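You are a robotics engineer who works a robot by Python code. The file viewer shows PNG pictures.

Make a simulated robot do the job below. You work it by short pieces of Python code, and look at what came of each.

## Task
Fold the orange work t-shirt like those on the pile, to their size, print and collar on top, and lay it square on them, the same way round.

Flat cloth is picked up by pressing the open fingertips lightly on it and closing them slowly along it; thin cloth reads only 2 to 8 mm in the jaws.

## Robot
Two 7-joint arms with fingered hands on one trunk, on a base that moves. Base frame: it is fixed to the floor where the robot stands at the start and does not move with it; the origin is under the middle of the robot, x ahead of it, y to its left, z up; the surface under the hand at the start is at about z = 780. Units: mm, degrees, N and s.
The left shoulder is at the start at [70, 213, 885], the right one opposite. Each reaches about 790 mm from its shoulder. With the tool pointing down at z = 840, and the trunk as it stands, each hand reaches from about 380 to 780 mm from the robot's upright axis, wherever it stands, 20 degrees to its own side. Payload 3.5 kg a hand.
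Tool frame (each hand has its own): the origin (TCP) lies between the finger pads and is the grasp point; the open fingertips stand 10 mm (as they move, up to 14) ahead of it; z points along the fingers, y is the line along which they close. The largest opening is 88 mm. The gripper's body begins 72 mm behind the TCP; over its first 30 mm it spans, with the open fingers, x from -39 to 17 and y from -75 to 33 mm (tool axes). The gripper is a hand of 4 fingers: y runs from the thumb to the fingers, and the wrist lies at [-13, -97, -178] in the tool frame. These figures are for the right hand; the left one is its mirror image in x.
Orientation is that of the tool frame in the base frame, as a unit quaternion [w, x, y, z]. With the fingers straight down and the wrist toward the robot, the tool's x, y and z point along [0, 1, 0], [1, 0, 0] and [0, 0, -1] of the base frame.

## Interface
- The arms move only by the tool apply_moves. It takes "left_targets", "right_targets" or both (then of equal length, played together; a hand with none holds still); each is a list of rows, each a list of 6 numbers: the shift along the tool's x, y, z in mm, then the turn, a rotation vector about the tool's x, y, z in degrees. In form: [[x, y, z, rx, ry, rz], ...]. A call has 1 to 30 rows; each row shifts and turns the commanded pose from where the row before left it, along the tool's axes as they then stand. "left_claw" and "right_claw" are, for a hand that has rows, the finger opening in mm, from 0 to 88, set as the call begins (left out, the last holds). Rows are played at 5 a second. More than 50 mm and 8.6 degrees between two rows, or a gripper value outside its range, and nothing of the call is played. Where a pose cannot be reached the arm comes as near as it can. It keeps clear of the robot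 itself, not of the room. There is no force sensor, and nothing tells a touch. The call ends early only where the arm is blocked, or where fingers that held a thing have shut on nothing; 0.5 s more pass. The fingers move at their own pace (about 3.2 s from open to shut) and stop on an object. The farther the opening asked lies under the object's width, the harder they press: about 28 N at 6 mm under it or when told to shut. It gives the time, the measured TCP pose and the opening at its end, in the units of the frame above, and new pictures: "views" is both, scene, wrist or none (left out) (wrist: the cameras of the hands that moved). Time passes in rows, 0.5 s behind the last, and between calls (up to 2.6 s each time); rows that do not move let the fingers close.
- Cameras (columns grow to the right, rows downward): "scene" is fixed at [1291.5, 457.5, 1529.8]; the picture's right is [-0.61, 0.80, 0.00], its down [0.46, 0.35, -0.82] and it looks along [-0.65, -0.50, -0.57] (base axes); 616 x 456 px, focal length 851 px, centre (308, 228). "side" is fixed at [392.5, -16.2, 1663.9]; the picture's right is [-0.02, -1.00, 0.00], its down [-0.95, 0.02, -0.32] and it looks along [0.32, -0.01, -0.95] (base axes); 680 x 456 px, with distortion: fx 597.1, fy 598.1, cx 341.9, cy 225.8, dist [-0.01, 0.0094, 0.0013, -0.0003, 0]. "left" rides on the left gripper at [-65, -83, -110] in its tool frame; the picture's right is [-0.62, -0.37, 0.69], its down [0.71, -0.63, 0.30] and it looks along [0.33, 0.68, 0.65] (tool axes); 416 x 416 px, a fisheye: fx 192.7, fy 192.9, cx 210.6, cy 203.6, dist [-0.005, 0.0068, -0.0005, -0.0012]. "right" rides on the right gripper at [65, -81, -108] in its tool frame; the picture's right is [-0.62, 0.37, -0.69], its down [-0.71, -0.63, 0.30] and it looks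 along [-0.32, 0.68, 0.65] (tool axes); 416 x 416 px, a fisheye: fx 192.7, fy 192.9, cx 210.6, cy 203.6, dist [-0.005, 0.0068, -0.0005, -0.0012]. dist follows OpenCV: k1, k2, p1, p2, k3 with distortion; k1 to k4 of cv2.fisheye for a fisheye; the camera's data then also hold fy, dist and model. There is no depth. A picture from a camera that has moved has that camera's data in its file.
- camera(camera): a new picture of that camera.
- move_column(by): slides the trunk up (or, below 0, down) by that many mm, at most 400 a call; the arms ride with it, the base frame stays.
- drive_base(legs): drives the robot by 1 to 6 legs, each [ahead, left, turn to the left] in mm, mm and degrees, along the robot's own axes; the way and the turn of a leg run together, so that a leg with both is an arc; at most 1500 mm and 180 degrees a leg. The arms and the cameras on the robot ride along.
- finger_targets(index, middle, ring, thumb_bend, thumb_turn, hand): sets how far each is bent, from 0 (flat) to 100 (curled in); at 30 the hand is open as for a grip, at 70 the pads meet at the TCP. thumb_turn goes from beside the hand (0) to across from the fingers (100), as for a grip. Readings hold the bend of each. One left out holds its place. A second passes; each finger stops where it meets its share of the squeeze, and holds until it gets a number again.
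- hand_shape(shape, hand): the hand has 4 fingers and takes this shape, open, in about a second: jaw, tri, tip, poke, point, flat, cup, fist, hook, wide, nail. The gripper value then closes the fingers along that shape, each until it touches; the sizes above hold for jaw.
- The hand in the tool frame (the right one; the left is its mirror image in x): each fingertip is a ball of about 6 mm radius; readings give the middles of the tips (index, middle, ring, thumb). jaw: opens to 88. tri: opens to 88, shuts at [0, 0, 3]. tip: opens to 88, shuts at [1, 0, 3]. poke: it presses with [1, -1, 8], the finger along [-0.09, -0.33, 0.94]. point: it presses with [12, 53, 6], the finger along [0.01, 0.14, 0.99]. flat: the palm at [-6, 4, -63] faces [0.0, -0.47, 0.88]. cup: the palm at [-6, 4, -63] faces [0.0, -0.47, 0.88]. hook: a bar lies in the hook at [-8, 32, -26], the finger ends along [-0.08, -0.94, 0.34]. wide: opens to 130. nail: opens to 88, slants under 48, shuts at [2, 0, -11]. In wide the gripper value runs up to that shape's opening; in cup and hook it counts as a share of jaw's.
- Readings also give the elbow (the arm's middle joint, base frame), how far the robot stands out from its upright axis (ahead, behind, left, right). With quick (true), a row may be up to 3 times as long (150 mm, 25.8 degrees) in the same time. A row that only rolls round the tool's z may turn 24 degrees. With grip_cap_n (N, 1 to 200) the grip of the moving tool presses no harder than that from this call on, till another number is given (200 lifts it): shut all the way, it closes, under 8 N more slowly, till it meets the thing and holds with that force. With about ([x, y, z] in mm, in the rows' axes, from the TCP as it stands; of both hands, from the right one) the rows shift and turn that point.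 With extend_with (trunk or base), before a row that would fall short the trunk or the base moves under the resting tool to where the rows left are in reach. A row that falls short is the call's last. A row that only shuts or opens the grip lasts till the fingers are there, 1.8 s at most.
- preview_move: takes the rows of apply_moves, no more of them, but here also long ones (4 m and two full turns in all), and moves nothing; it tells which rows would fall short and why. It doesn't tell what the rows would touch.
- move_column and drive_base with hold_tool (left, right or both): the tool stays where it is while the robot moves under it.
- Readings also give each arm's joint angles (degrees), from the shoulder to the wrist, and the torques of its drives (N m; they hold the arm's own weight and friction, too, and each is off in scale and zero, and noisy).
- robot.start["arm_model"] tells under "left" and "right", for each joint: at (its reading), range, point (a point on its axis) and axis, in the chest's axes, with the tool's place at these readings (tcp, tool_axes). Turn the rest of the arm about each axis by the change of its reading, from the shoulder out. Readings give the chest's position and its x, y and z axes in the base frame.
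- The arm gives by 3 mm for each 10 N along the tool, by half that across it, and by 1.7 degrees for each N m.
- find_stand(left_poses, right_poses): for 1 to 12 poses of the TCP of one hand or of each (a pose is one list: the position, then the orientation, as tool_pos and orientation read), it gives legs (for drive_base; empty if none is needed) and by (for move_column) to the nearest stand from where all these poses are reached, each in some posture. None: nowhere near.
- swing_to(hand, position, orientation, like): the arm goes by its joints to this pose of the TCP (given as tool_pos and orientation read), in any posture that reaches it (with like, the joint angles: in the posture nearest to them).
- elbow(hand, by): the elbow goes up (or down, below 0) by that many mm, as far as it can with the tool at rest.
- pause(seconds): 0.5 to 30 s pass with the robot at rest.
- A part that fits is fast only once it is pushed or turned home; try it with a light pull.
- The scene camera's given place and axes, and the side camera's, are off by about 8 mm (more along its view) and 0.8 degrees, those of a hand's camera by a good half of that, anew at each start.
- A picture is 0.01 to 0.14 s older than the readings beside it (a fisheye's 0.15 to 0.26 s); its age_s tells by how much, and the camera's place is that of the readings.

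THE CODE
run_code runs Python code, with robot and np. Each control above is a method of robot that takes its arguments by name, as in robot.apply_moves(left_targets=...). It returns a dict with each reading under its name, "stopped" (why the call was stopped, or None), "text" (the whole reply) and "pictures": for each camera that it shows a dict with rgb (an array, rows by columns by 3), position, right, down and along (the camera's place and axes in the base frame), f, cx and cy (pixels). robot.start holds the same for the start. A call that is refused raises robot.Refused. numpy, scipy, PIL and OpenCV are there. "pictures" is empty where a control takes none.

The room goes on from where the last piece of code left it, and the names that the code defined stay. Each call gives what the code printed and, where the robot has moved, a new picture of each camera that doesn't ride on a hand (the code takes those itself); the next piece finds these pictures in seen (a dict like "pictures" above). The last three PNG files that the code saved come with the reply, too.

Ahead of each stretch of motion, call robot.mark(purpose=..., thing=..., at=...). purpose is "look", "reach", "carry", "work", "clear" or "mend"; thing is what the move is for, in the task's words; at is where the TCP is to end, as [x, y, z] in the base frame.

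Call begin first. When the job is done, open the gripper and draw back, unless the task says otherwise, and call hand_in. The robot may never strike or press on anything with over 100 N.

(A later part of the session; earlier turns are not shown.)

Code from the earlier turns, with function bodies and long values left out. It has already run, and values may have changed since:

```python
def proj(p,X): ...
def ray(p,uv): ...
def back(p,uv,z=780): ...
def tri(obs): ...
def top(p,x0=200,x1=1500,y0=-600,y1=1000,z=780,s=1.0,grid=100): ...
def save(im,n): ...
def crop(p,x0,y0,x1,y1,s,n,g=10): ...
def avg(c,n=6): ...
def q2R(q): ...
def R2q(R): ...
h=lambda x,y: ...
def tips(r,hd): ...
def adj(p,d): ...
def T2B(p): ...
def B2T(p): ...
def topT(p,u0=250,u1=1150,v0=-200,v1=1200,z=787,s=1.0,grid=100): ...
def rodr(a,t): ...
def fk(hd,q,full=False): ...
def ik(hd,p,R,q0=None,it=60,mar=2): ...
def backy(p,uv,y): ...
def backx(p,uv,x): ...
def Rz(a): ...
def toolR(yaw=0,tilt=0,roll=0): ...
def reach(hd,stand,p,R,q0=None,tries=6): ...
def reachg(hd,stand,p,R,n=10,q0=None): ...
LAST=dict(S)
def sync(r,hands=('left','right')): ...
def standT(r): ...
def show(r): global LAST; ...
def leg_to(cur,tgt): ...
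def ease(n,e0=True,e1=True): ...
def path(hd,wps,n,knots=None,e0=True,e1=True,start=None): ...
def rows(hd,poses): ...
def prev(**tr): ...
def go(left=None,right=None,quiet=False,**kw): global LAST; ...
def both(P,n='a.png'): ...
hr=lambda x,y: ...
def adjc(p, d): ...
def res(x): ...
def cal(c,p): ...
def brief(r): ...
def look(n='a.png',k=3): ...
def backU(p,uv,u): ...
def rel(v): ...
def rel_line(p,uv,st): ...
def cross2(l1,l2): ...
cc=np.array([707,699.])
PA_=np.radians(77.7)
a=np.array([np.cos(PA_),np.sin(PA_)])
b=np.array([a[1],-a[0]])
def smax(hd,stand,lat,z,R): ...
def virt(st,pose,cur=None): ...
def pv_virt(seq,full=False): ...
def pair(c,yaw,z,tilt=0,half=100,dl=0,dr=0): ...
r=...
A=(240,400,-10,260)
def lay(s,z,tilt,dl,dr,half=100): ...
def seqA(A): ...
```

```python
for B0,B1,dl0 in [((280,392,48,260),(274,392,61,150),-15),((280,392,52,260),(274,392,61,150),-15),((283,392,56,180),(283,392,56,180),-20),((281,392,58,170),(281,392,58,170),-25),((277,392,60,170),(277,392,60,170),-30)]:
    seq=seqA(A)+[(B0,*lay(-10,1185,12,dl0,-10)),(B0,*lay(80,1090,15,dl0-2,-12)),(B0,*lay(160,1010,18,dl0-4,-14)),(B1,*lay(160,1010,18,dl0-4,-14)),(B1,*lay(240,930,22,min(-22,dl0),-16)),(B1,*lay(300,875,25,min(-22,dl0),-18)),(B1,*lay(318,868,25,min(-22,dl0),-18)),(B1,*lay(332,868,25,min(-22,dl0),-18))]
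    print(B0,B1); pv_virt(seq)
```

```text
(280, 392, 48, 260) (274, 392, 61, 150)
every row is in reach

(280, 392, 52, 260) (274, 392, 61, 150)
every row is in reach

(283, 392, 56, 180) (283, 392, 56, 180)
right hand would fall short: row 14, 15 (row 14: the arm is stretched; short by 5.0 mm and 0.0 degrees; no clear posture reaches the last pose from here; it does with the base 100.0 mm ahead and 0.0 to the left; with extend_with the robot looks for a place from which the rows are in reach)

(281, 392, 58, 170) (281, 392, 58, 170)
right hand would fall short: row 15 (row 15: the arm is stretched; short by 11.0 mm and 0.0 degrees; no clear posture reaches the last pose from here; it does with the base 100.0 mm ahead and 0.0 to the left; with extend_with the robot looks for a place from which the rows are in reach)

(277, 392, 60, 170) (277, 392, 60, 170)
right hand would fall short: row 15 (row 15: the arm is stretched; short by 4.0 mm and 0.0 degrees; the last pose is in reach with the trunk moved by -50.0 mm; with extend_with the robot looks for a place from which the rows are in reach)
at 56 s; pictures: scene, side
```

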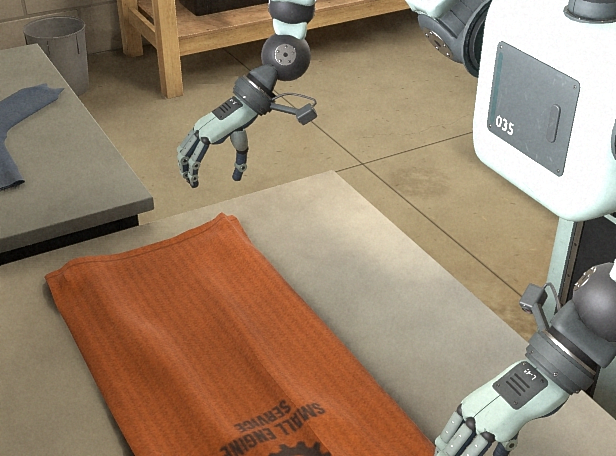

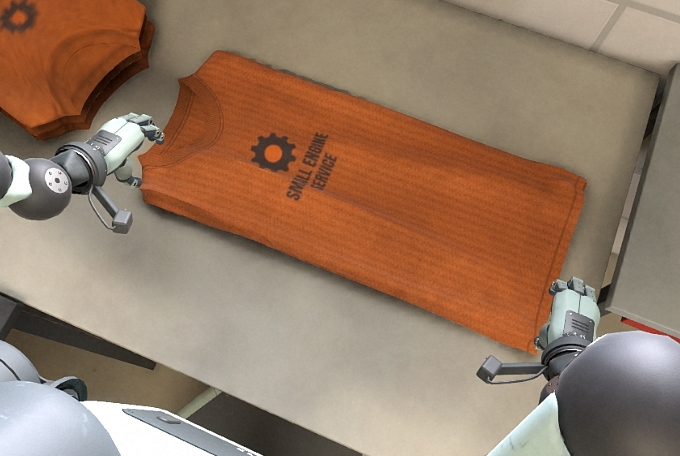

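```python
robot.mark(purpose='reach',thing='orange work t-shirt, middle of the folded strip',at=T2B([807,256,795]).tolist())
r=robot.move_column(by=52); LAST=r
lg=leg_to(standT(r),(240,398,-10)); print(lg)
r=robot.drive_base(legs=[lg]); sync(r); show(r)
```

```text
[55.736456796822104, 147.1458194281476, -9.75]
t 59.0 stopped None stand [239.1 402.9  -9.9 261. ]
  left [702.6 621.6 937.3] err [0. 0. 0.] [0. 0. 0.] open 55.9 bend [45.0, 44.0, 45.0, 45.0, 99.0] 
     q [132.0, 83.1, 49.3, 142.4, 58.7, 35.3, -40.2] tq [6.53, -5.44, 5.31, 0.62, -0.61, 0.35, 0.06]
  right [608.4  31.2 936.9] err [0. 0. 0.] [0. 0. 0.] open 54.7 bend [45.0, 45.0, 45.0, 46.0, 99.0] 
     q [144.0, 6.6, -35.9, 139.9, -43.3, 32.7, -38.7] tq [9.54, -2.66, -2.35, -1.34, -0.73, 0.57, 0.04]
at 59 s; pictures: scene, side
```

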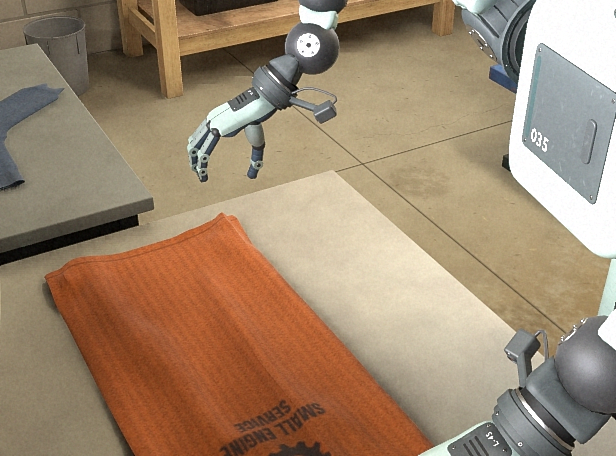

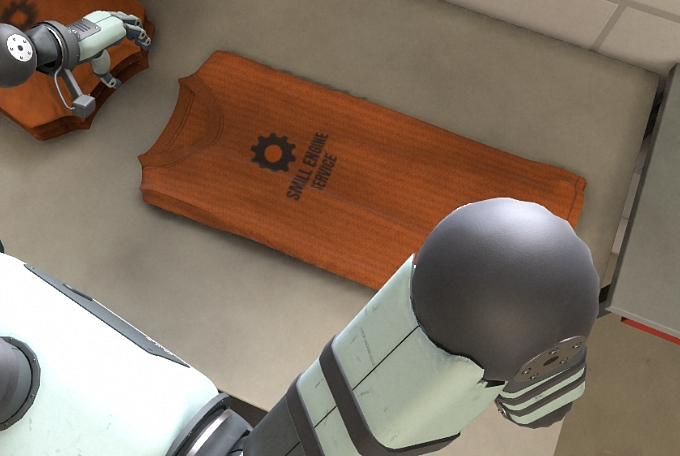

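```python
PA2={c:cal(c,avg(c,6)) for c in('left','right')}
Rm=toolR(-90,0)
L=path('left',[((785,440,925),toolR(-50,4)),((808,257,865),Rm)],17,knots=[0,.5,1]); Rr=path('right',[((618,150,920),toolR(-50,4)),((609,257,865),Rm)],17,knots=[0,.5,1])
dn=lambda u:[((u,257,z),Rm) for z in(830,795,900,1000,1100,1150)]
pv=prev(left=L+dn(808),right=Rr+dn(609))
if 'every row is in reach' in pv['text']:
    r=go(L,Rr,left_claw=76,right_claw=76); P3=look(); print(r['left_fingertips'],r['right_fingertips'])
    save(np.hstack([topT(cal(c,P3[c]),450,950,-100,500,z=797,s=1.3,grid=50) for c in P3]),'b.png')
```

```text
left_targets 23 max step 105.0 6.1
right_targets 23 max step 105.0 6.1
every row is in reach
left fingertips at the last pose, as now bent (base frame): [[822.0, -126.0, 1147.0], [835.0, -132.0, 1146.0], [848.0, -137.0, 1150.0], [855.0, -65.0, 1147.0]]
right fingertips at the last pose, as now bent (base frame): [[650.0, -49.0, 1148.0], [637.0, -43.0, 1148.0], [623.0, -37.0, 1151.0], [673.0, 16.0, 1149.0]]
t 64.2 stopped None stand [239.1 403.   -9.9 260.8]
  left [807.9 255.4 865.5] err [-0.1 -1.6  0.5] [-0.1 -0.1 -0.1] open 76.9 bend [35.0, 35.0, 35.0, 35.0, 98.0] 
     q [98.6, 3.0, 52.6, 57.0, 19.7, -34.1, -90.3] tq [17.34, 0.62, 4.62, -1.84, -0.81, 0.08, 0.06]
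  right [609.  256.3 865.1] err [-0.  -0.7  0.1] [ 0.2 -0.2 -0.1] open 74.3 bend [36.0, 36.0, 36.0, 37.0, 98.0] 
     q [121.8, -18.6, 46.8, 106.8, 69.8, -25.5, 98.1] tq [10.82, 3.1, 1.19, -2.3, 0.79, -0.04, 0.01]
[[-5.4, 43.7, 4.1], [9.4, 44.7, 3.1], [23.4, 44.1, -0.4], [-0.4, -44.4, 3.0]] [[5.5, 44.1, 3.3], [-8.7, 43.6, 3.1], [-23.6, 43.5, 0.8], [-0.5, -45.1, 2.5]]
at 64 s; pictures: scene, side, a.png, b.png
```

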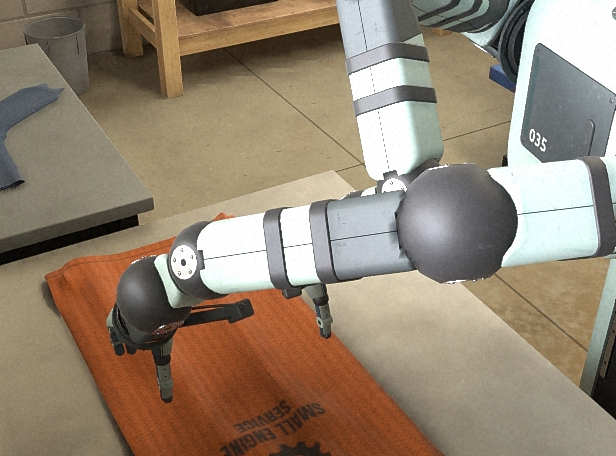

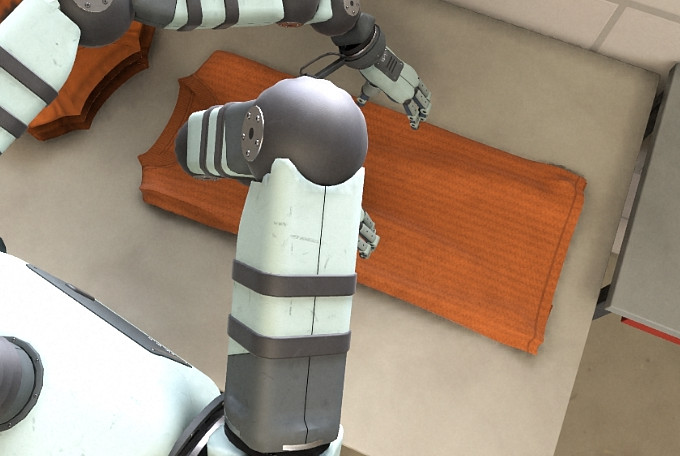

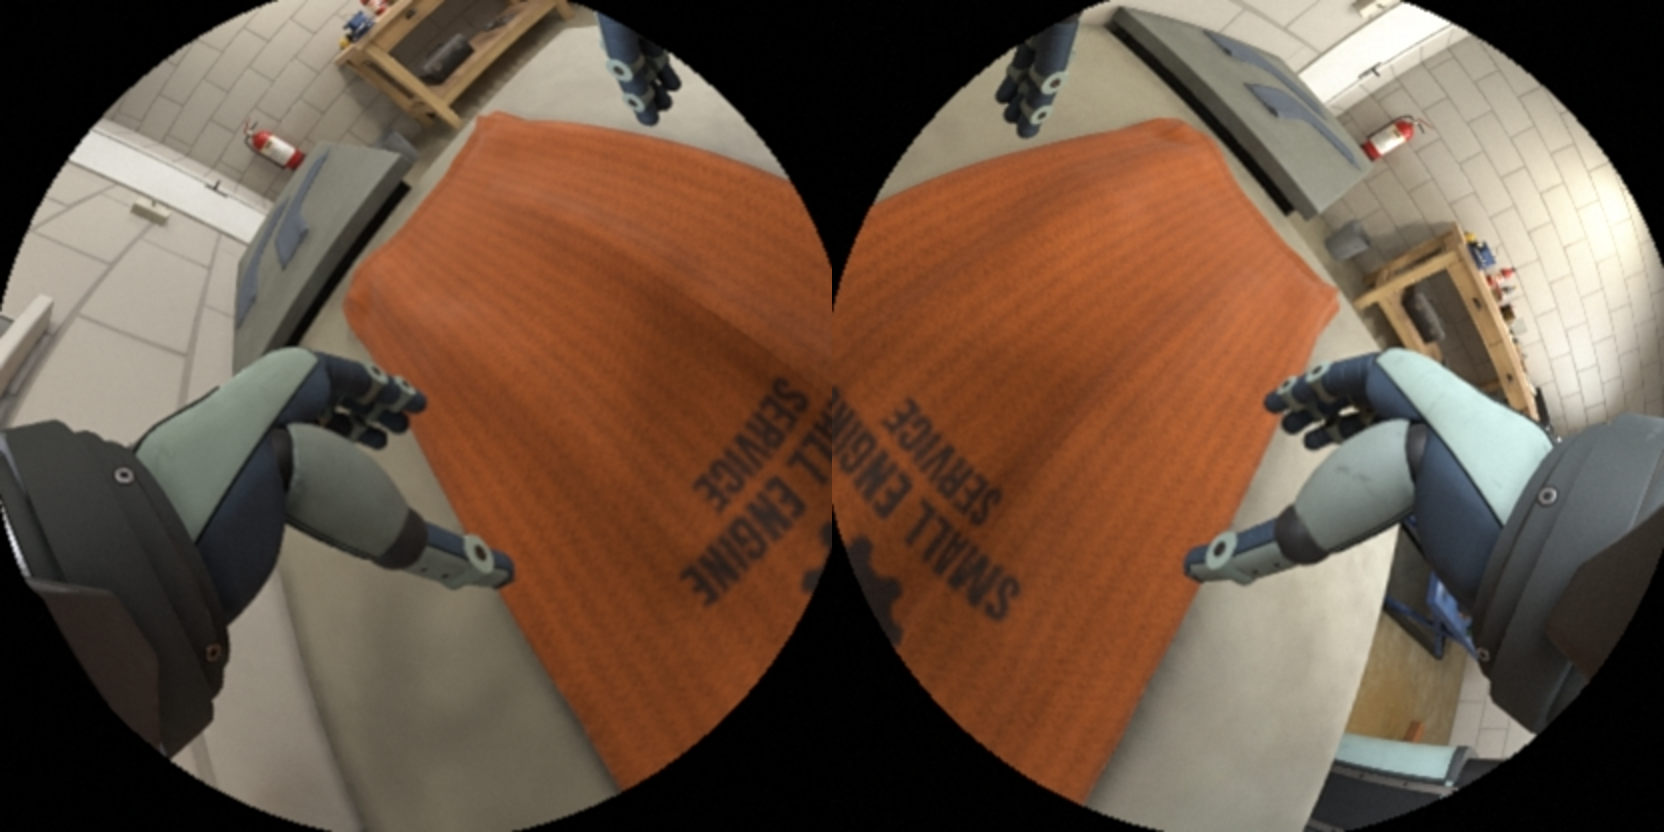

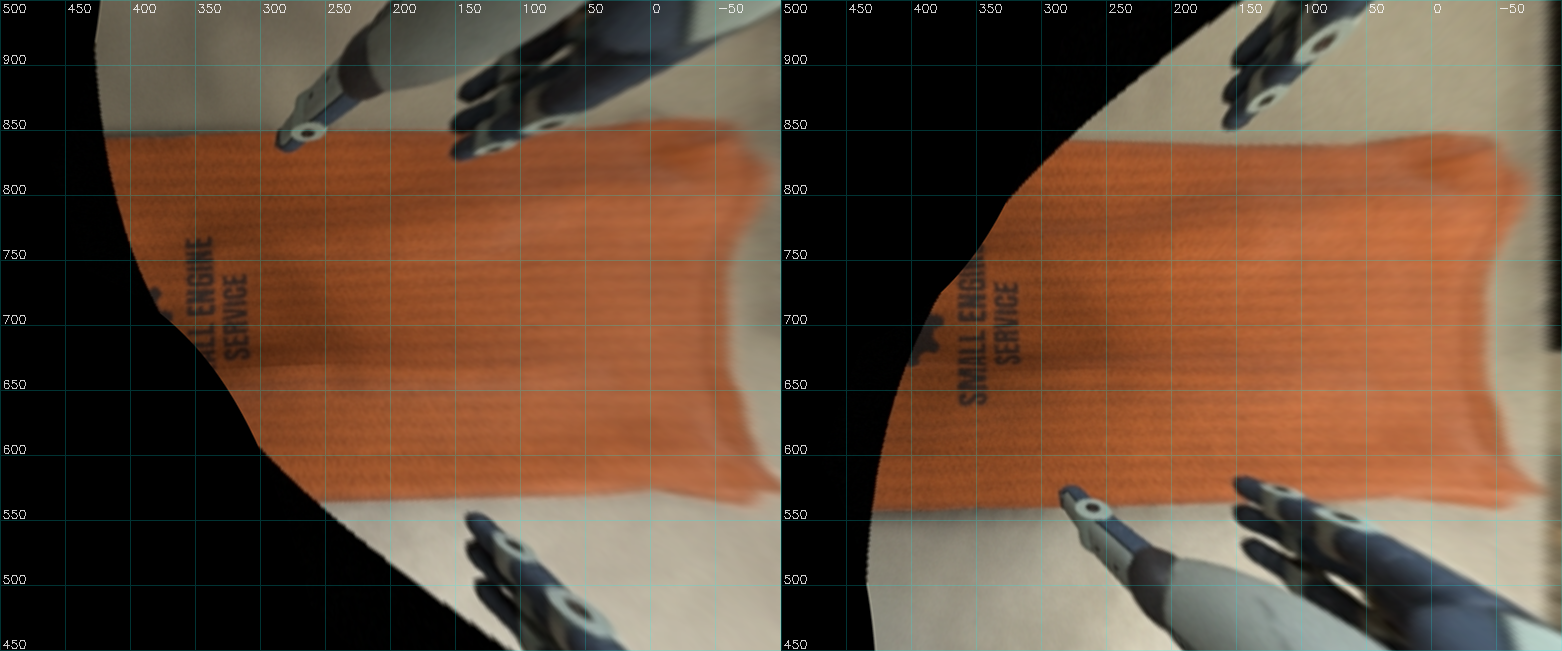

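```python
GL=np.array([805,257.]); GR=np.array([605,260.])
r=go(path('left',[((*GL,802),Rm)],5),path('right',[((*GR,802),Rm)],5),quiet=True); brief(r)
for z in (798,795):
    r=go([((*GL,z),Rm)],[((*GR,z),Rm)],quiet=True); brief(r)
P3=look()
```

```text
l cmd z 802.0 err [ 0.5 -1.7  0.1] op 76.9 tipz [4.1, 3.1, -0.4, 3.0] tq [17.34, 0.07, 3.98, -1.75, -0.82, 0.04, 0.04]
r cmd z 802.0 err [-1.  -1.   0.7] op 74.3 tipz [3.3, 3.1, 0.8, 2.5] tq [12.03, 2.04, 1.62, -1.3, 0.77, 0.08, 0.1]
l cmd z 798.0 err [ 0.1 -1.4  0.6] op 76.9 tipz [4.1, 3.1, -0.4, 3.0] tq [16.59, -0.04, 3.67, -1.54, -0.65, 0.01, 0.03]
r cmd z 798.0 err [-0.5 -0.8  0.2] op 74.3 tipz [3.3, 3.1, 0.8, 2.5] tq [12.01, 2.53, 1.69, -1.58, 0.89, 0.12, 0.08]
l cmd z 795.0 err [ 0.7 -1.7  2.4] op 76.7 tipz [4.1, 3.1, -0.4, 3.0] tq [14.98, -0.12, 2.73, -1.91, -0.44, 0.06, -0.01]
r cmd z 795.0 err [-0.8 -1.3  1.6] op 74.3 tipz [3.3, 3.1, 0.8, 2.5] tq [10.77, 1.79, 1.14, -1.47, 0.56, -0.02, -0.01]
at 67 s; pictures: scene, side, a.png
```

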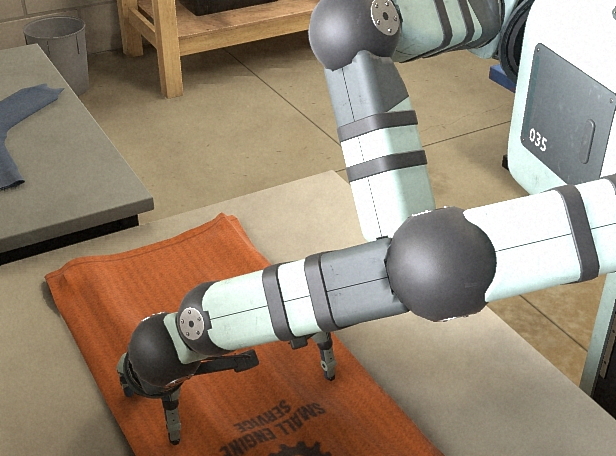

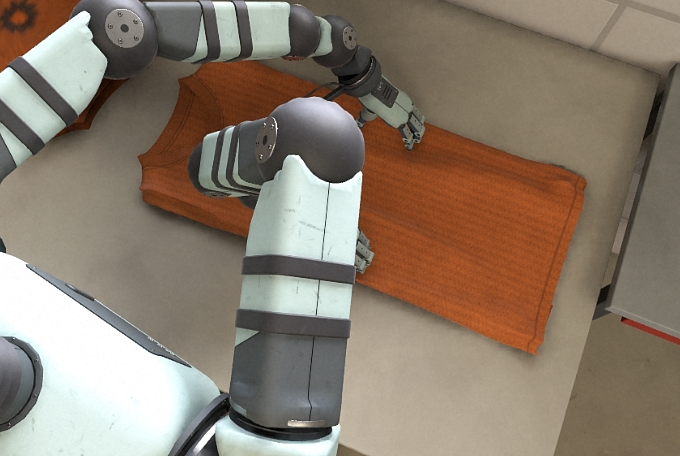

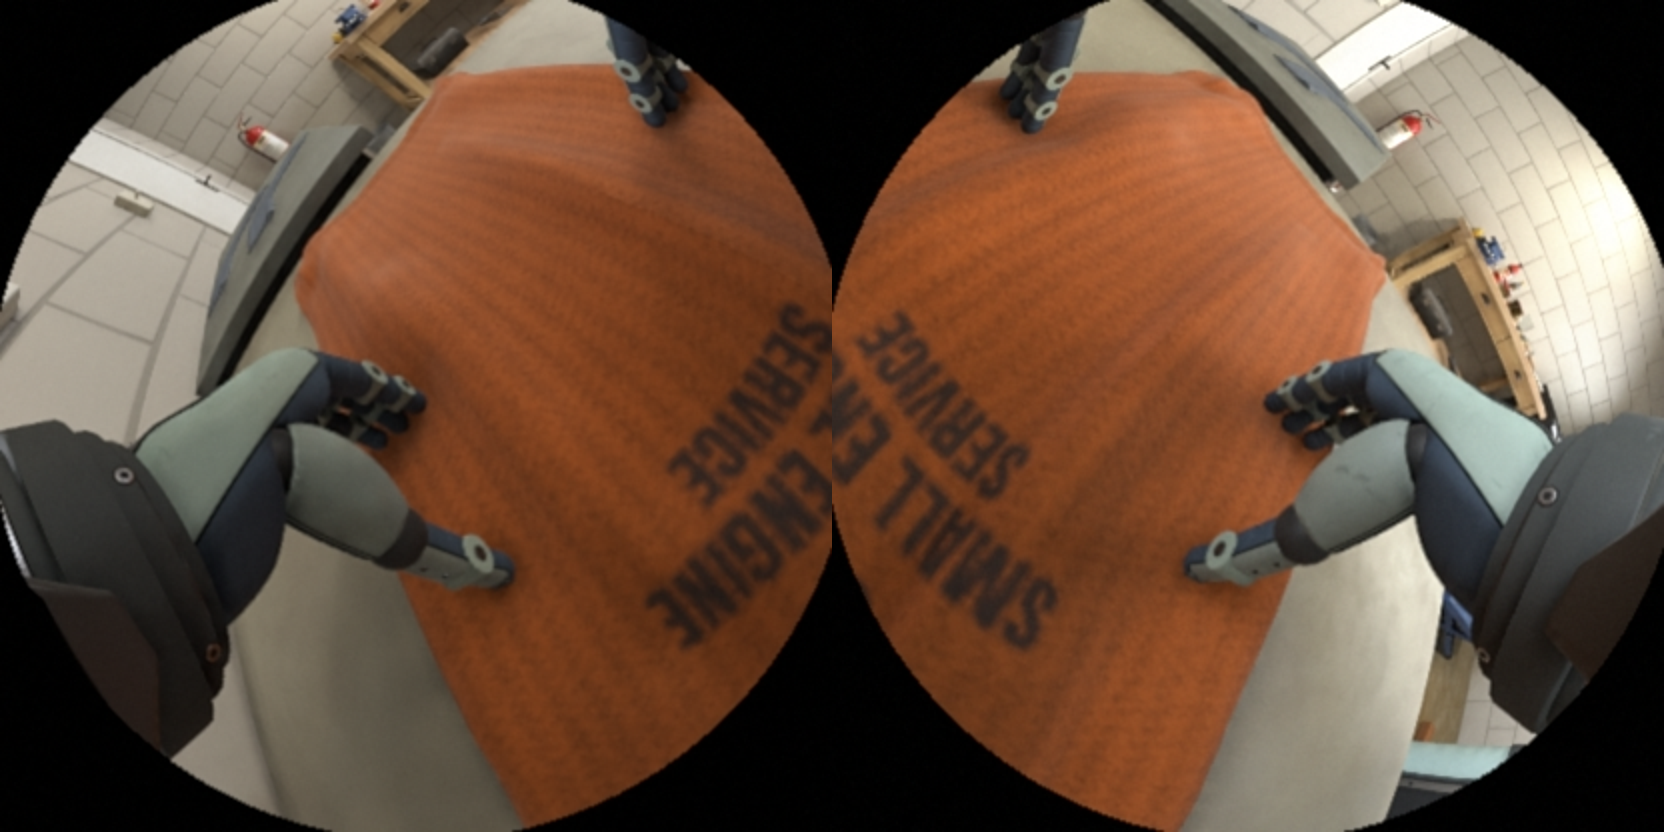

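```python
r=go([((*GL,793),Rm)]*15,[((*GR,792.5),Rm)]*15,left_claw=0,right_claw=0,quiet=True); brief(r); print(r['left_fingertips'],r['right_fingertips'])
P3=look()
```

```text
l cmd z 793.0 err [ 0.7 -3.   4.8] op 6.9 tipz [4.7, 3.8, 0.4, 3.7] tq [13.44, 0.64, 1.73, -0.79, 0.18, 0.15, -0.01]
r cmd z 792.5 err [-0.3 -1.9  2.9] op 14.6 tipz [2.3, 3.2, 0.8, 2.5] tq [9.2, 1.76, 1.78, -1.45, -0.54, 0.3, -0.06]
[[-5.1, 5.7, 4.7], [9.1, 2.8, 3.8], [22.7, 0.6, 0.4], [0.2, -21.6, 3.7]] [[5.2, -1.4, 2.3], [-9.3, 0.8, 3.2], [-23.9, -2.7, 0.8], [1.3, -35.0, 2.5]]
at 71 s; pictures: scene, side, a.png
```

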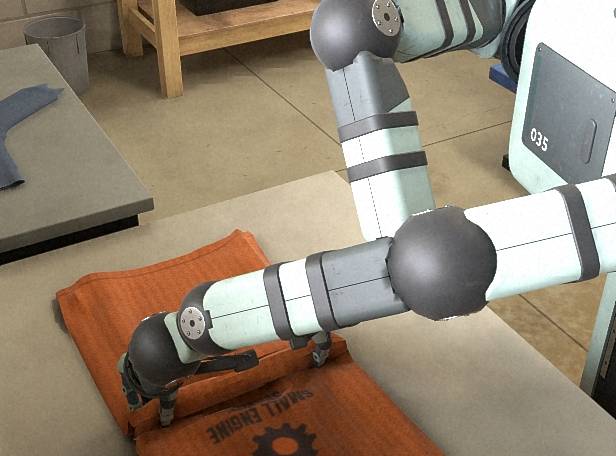

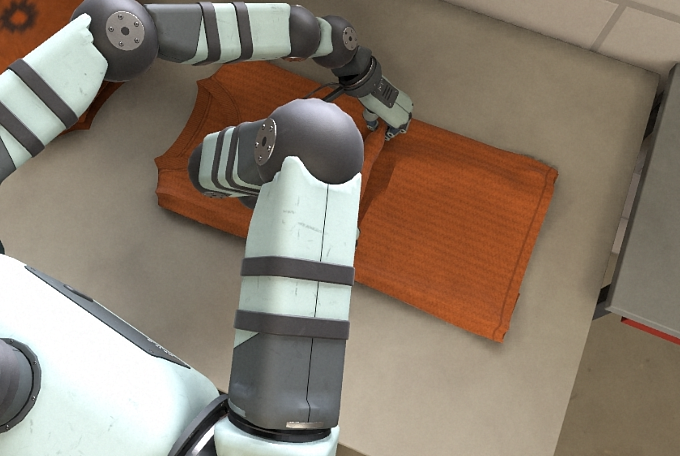

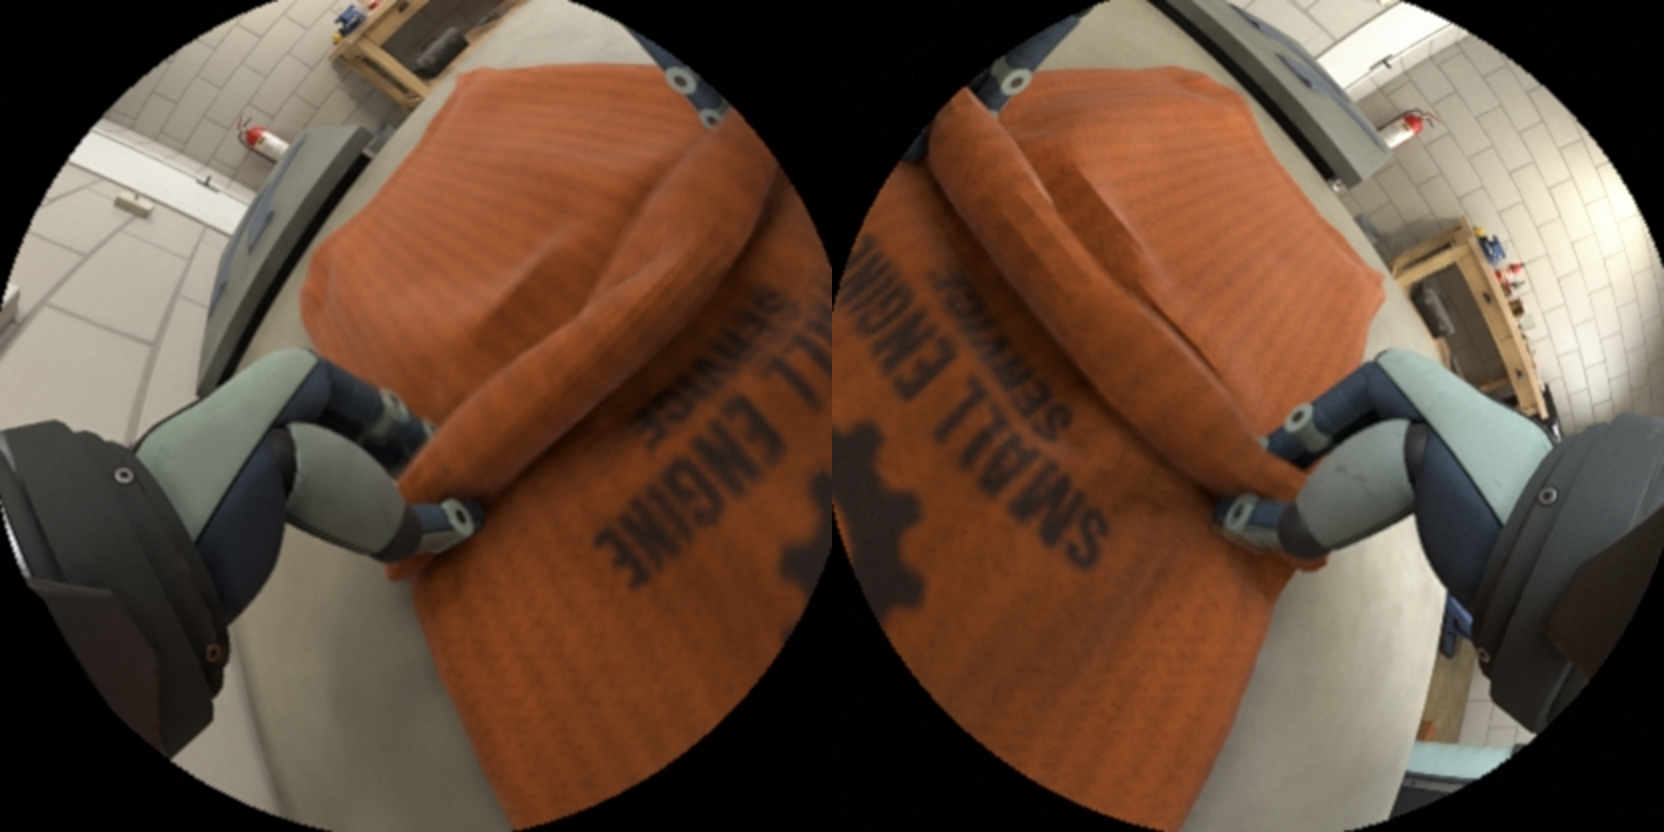

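```python
r=go([((*GL,795),Rm)]*2+[((*GL,796),Rm)]*4,[((*GR,794),Rm)]*2+[((*GR,795),Rm)]*4,quiet=True); brief(r); print(r['left_fingertips'],r['right_fingertips'],r['left_bend'],r['right_bend'])
P3=look()
```

```text
l cmd z 796.0 err [ 0.7 -1.6  2.1] op 0.0 tipz [3.0, 3.5, 0.6, 2.3] tq [14.59, 0.05, 2.66, -1.45, -0.29, 0.05, 0.02]
r cmd z 795.0 err [-0.6 -0.6  2.1] op 0.0 tipz [1.0, 2.7, 0.6, 1.6] tq [10.03, 1.64, 1.42, -1.24, 0.33, -0.01, 0.02]
[[-5.0, 0.4, 3.0], [8.9, 0.1, 3.5], [22.6, 0.2, 0.6], [0.9, -16.0, 2.3]] [[5.2, -3.1, 1.0], [-9.7, -3.1, 2.7], [-24.1, -1.4, 0.6], [1.5, -17.1, 1.6]] [71.0, 71.0, 71.0, 61.0, 100.0] [72.0, 73.0, 72.0, 60.0, 100.0]
at 72 s; pictures: scene, side, a.png
```

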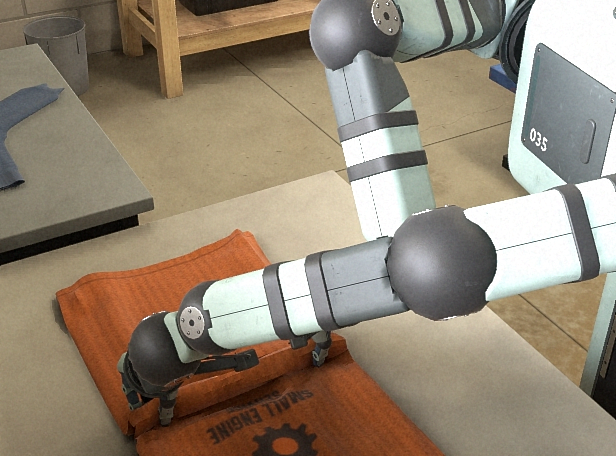

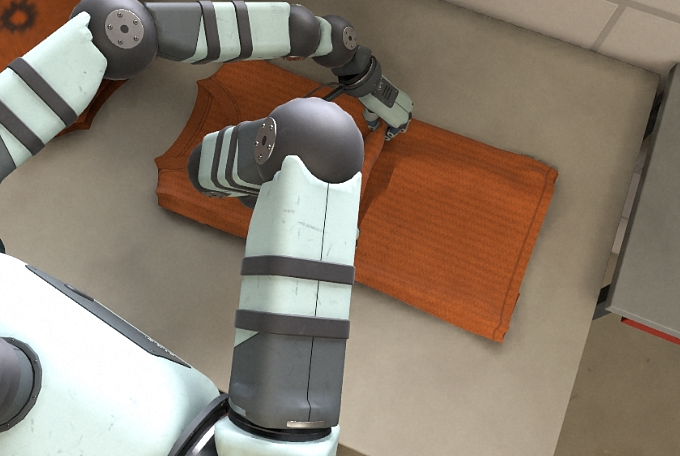

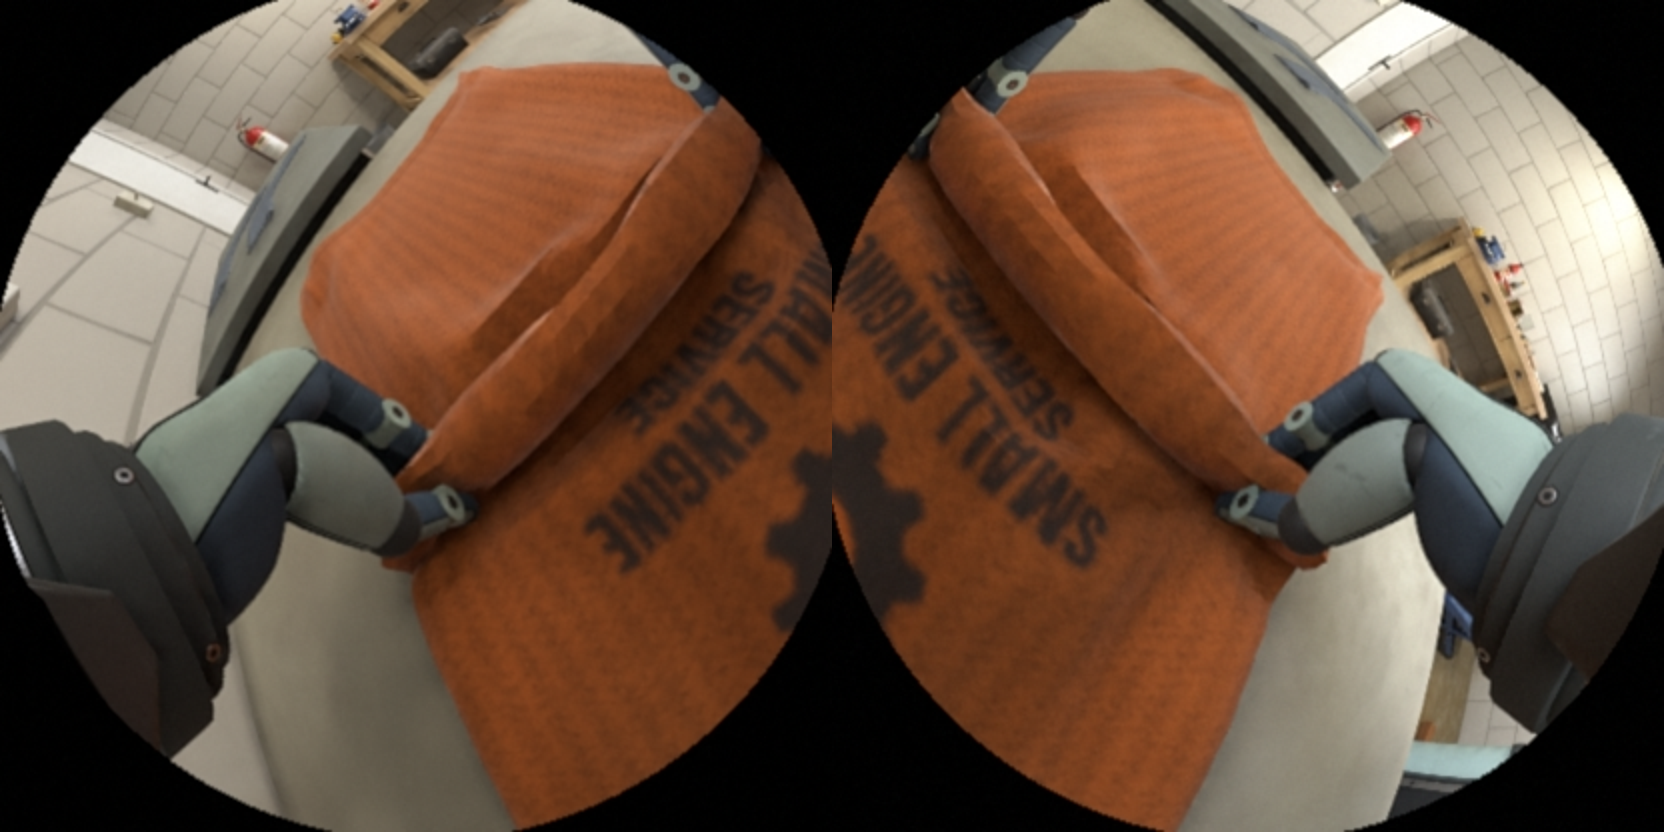

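```python
robot.mark(purpose='work',thing='orange work t-shirt: fold it in half by lifting its middle',at=T2B([805,257,1150]).tolist())
r=go(path('left',[((*GL,930),Rm)],8),path('right',[((*GR,930),Rm)],8)); print(r['left_fingertips'],r['right_fingertips'])
P3=look()
```

```text
t 74.2 stopped None stand [239.1 403.   -9.9 260.7]
  left [805.  256.3 931.2] err [ 0.  -0.7  1.2] [-0.1 -0.2 -0.1] open 0.0 bend [71.0, 71.0, 71.0, 61.0, 100.0] 
     q [106.6, 5.2, 55.5, 61.9, 23.9, -36.4, -88.0] tq [16.44, 0.83, 4.6, -2.27, -0.83, 0.01, 0.07]
  right [604.7 259.1 930.7] err [-0.3 -0.9  0.7] [ 0.  -0.2  0. ] open 0.0 bend [72.0, 72.0, 72.0, 60.0, 100.0] 
     q [132.0, -14.9, 53.3, 110.5, 73.4, -32.9, 94.3] tq [10.31, 3.77, 1.07, -3.1, 0.93, 0.11, 0.12]
[[-5.0, 0.4, 3.0], [8.9, 0.1, 3.5], [23.0, 0.7, 0.7], [0.9, -16.0, 2.3]] [[4.8, -3.5, 2.6], [-9.4, -1.8, 1.5], [-24.1, -1.4, 0.6], [1.5, -17.1, 1.6]]
at 75 s; pictures: scene, side, a.png
```

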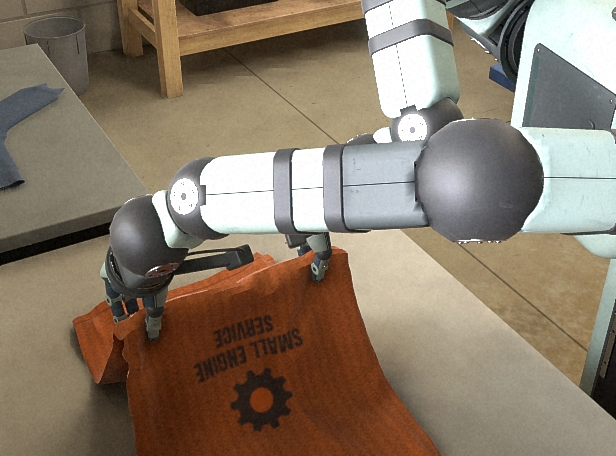

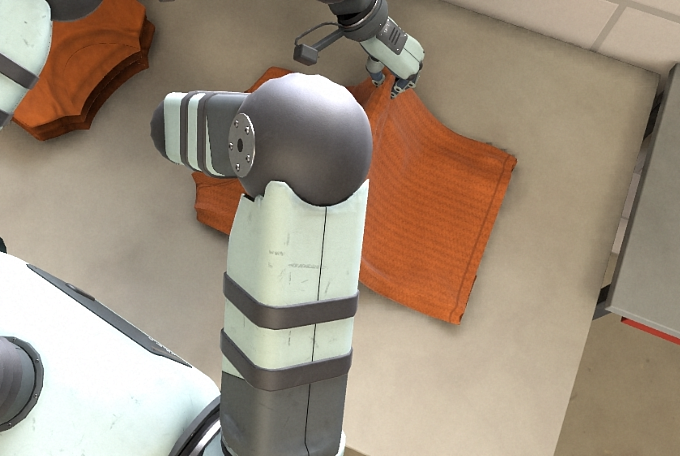

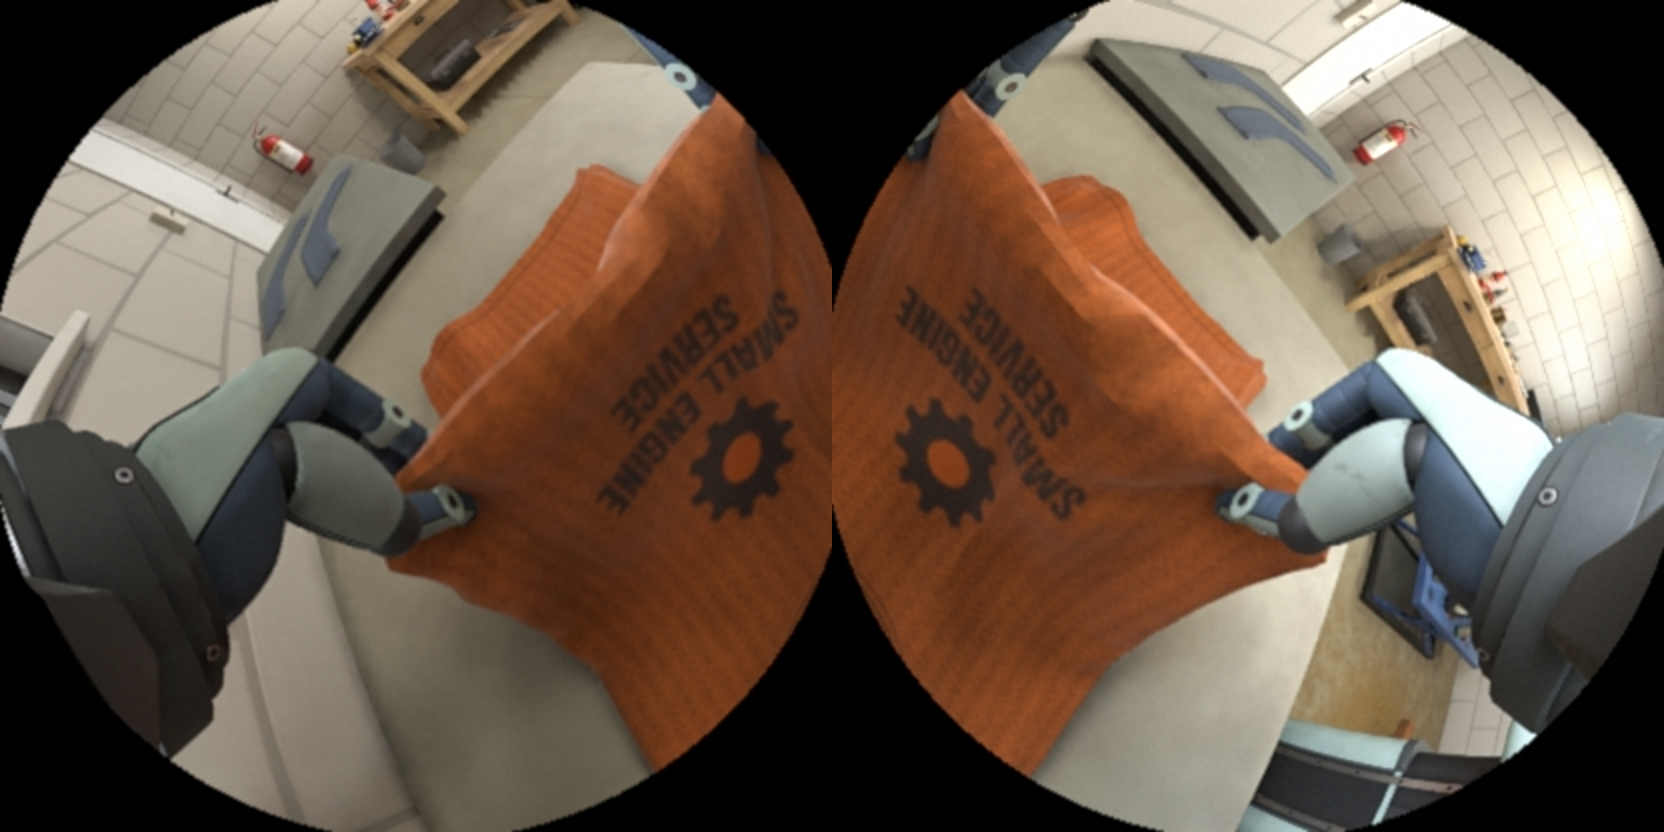

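```python
L=path('left',[((*GL,1150),Rm)],11); Rr=path('right',[((*GR,1150),Rm)],11)
pv=prev(left=L,right=Rr)
if 'every row is in reach' in pv['text']:
    r=go(L,Rr); P3=look(); sc=cal('scene',avg('scene',3)); crop(sc,40,40,440,456,3,'b.png',20)
```

```text
left_targets 11 max step 25.4 0.0
right_targets 11 max step 25.4 0.0
every row is in reach
left fingertips at the last pose, as now bent (base frame): [[833.0, -95.0, 1147.0], [846.0, -99.0, 1146.0], [859.0, -106.0, 1149.0], [846.0, -82.0, 1148.0]]
right fingertips at the last pose, as now bent (base frame): [[663.0, -10.0, 1149.0], [649.0, -6.0, 1149.0], [635.0, 0.0, 1151.0], [665.0, 4.0, 1149.0]]
t 77.9 stopped None stand [239.1 403.   -9.9 261.3]
  left [ 803.6  255.8 1149.6] err [-1.4 -1.2 -0.4] [ 0.2 -0.2 -0.2] open 0.0 bend [71.0, 71.0, 71.0, 61.0, 100.0] 
     q [126.6, -2.0, 53.4, 44.6, 29.0, -65.0, -80.1] tq [16.27, 2.58, 3.08, -3.53, -0.6, 0.14, 0.04]
  right [ 604.4  258.3 1150.1] err [-0.6 -1.7  0.1] [ 0.1 -0.1  0. ] open 0.0 bend [72.0, 72.0, 72.0, 60.0, 100.0] 
     q [167.4, -18.5, 46.0, 96.1, 82.1, -64.7, 52.5] tq [7.39, 7.23, -1.43, -4.83, 0.55, 0.38, 0.03]
at 79 s; pictures: scene, side, a.png, b.png
```

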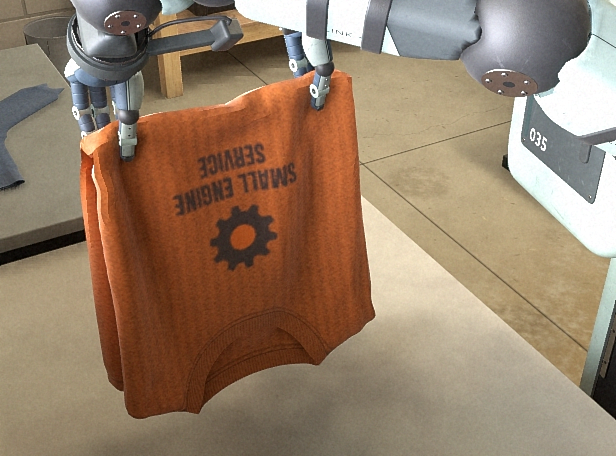

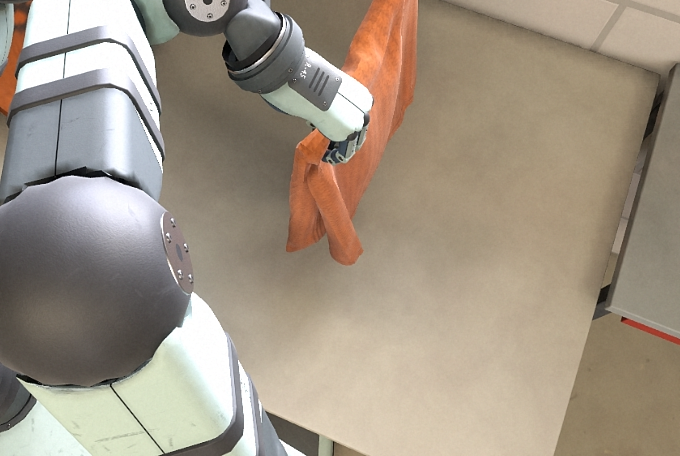

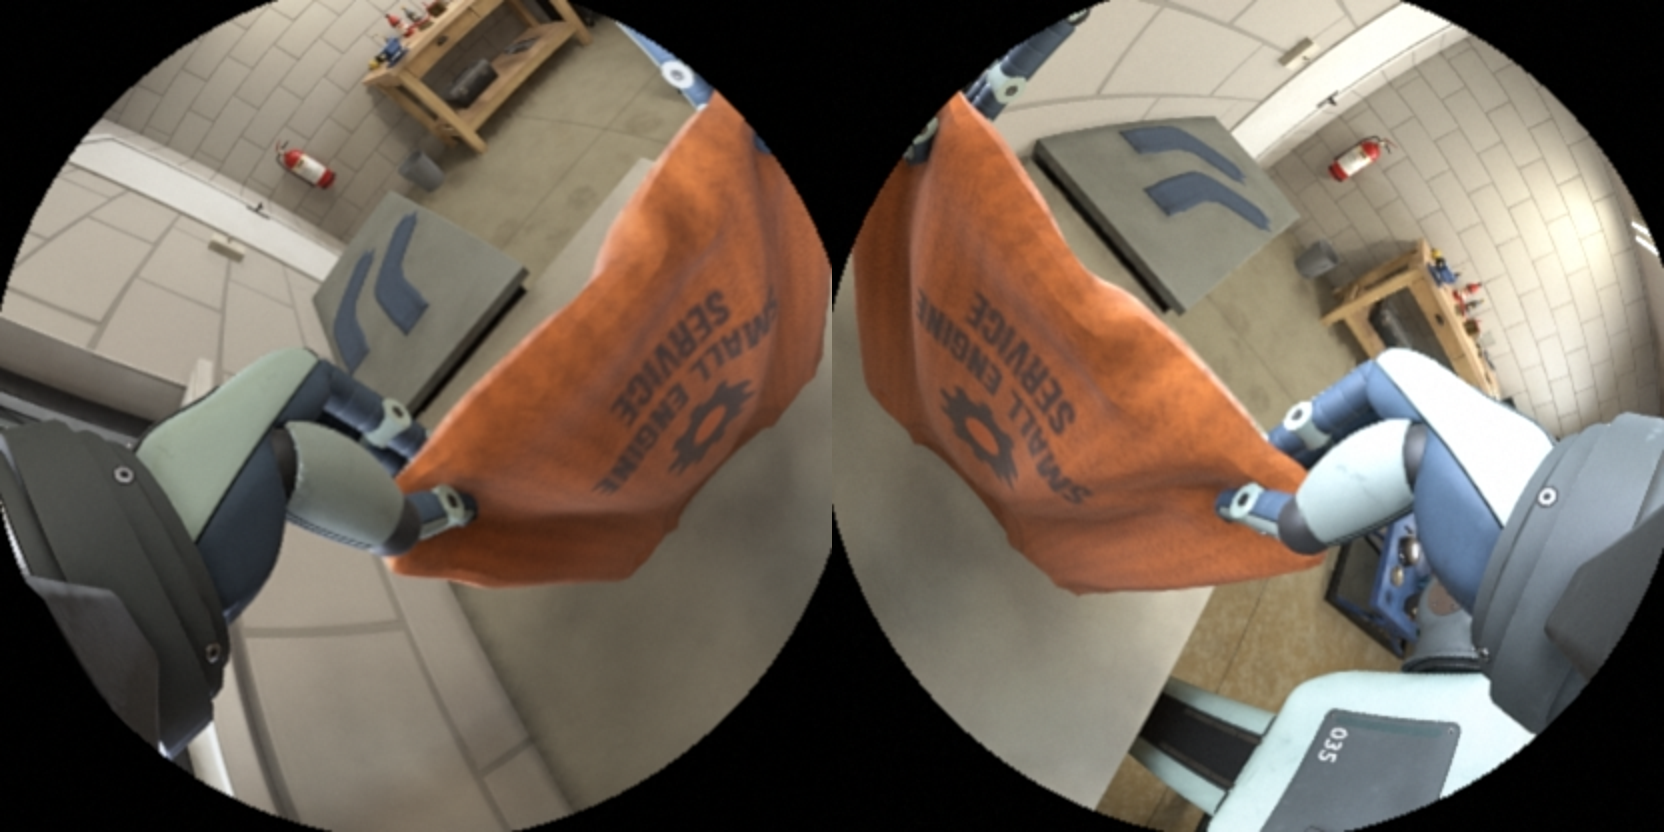

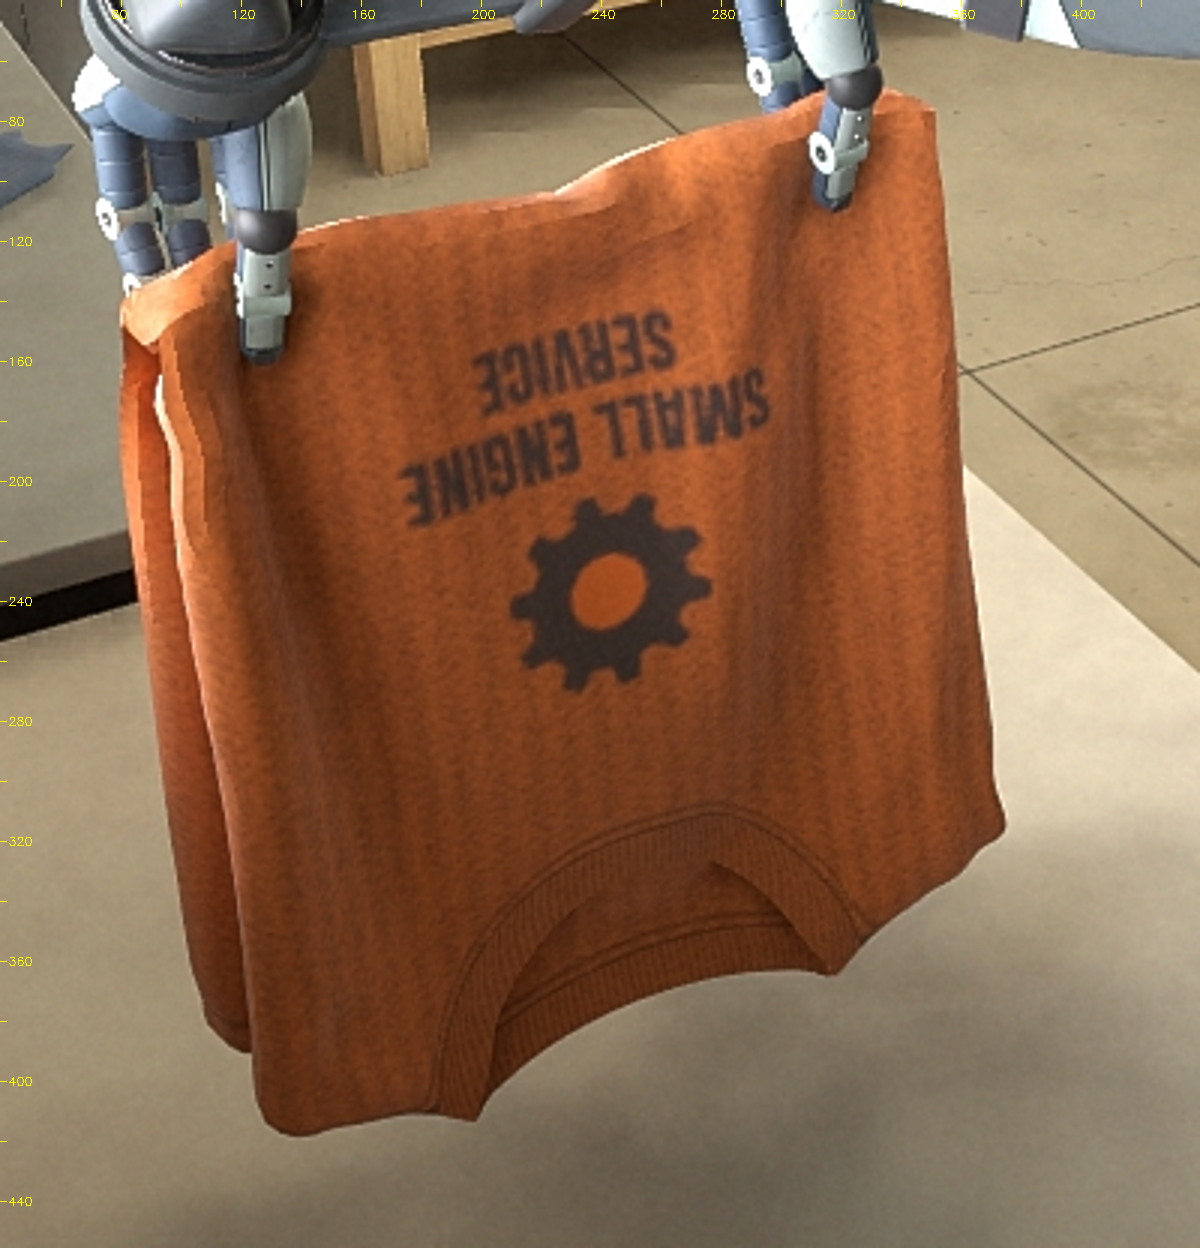

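```python
def backV(p,uv,v):
    d=B2T(ray(p,uv)[0]);o=B2T(p['position']);return (o+d*(v-o[1])/d[1]).round()
sd=cal('side',avg('side',3)); PH={c:cal(c,P3[c]) for c in P3}
print('gear',B2T(tri([(sc,(243,236.5)),(PH['left'],h(707,427)),(PH['right'],hr(980,432))])[0]).round())
print('collar far tip',B2T(tri([(sc,(198.5,413)),(PH['left'],h(678,522))])[0]).round())
print('collar near tip',B2T(tri([(sc,(317.5,364)),(PH['right'],hr(1010,545))])[0]).round())
print('near shoulder',B2T(tri([(sc,(374.5,316)),(sd,(287,250))])[0]).round(),B2T(tri([(sc,(374.5,316)),(PH['right'],hr(1078,594))])[0]).round())
print('far shoulder',B2T(tri([(sc,(132,417)),(PH['left'],h(632,577))])[0]).round())
print('top corners',B2T(tri([(sc,(351,77)),(sd,(298,146))])[0]).round(),B2T(tri([(sc,(88,152)),(PH['left'],h(392,569))])[0]).round())
print('thumbs',[backV(sc,uv,v) for uv,v in(((126,155),272),((317,105),276))], B2T(tips(LAST,'left')[3]).round(),B2T(tips(LAST,'right')[3]).round())
print('hem',[backV(sc,(112,386),v) for v in(215,230,245)], B2T(back(sd,(350,264),850)).round())
```

```text
gear [ 702.  289. 1027.]
collar far tip [770. 289. 804.]
collar near tip [624. 310. 830.]
near shoulder [549. 307. 870.] [545. 309. 871.]
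far shoulder [844. 304. 849.]
top corners [ 571.  278. 1172.] [ 840.  276. 1159.]
thumbs [array([ 807.,  272., 1146.]), array([ 609.,  276., 1149.])] [ 805.  272. 1147.] [ 606.  275. 1149.]
hem [array([848., 215., 821.]), array([851., 230., 835.]), array([854., 245., 850.])] [[569. 221. 850.]]
at 79 s; pictures: none, as the robot has not moved
```

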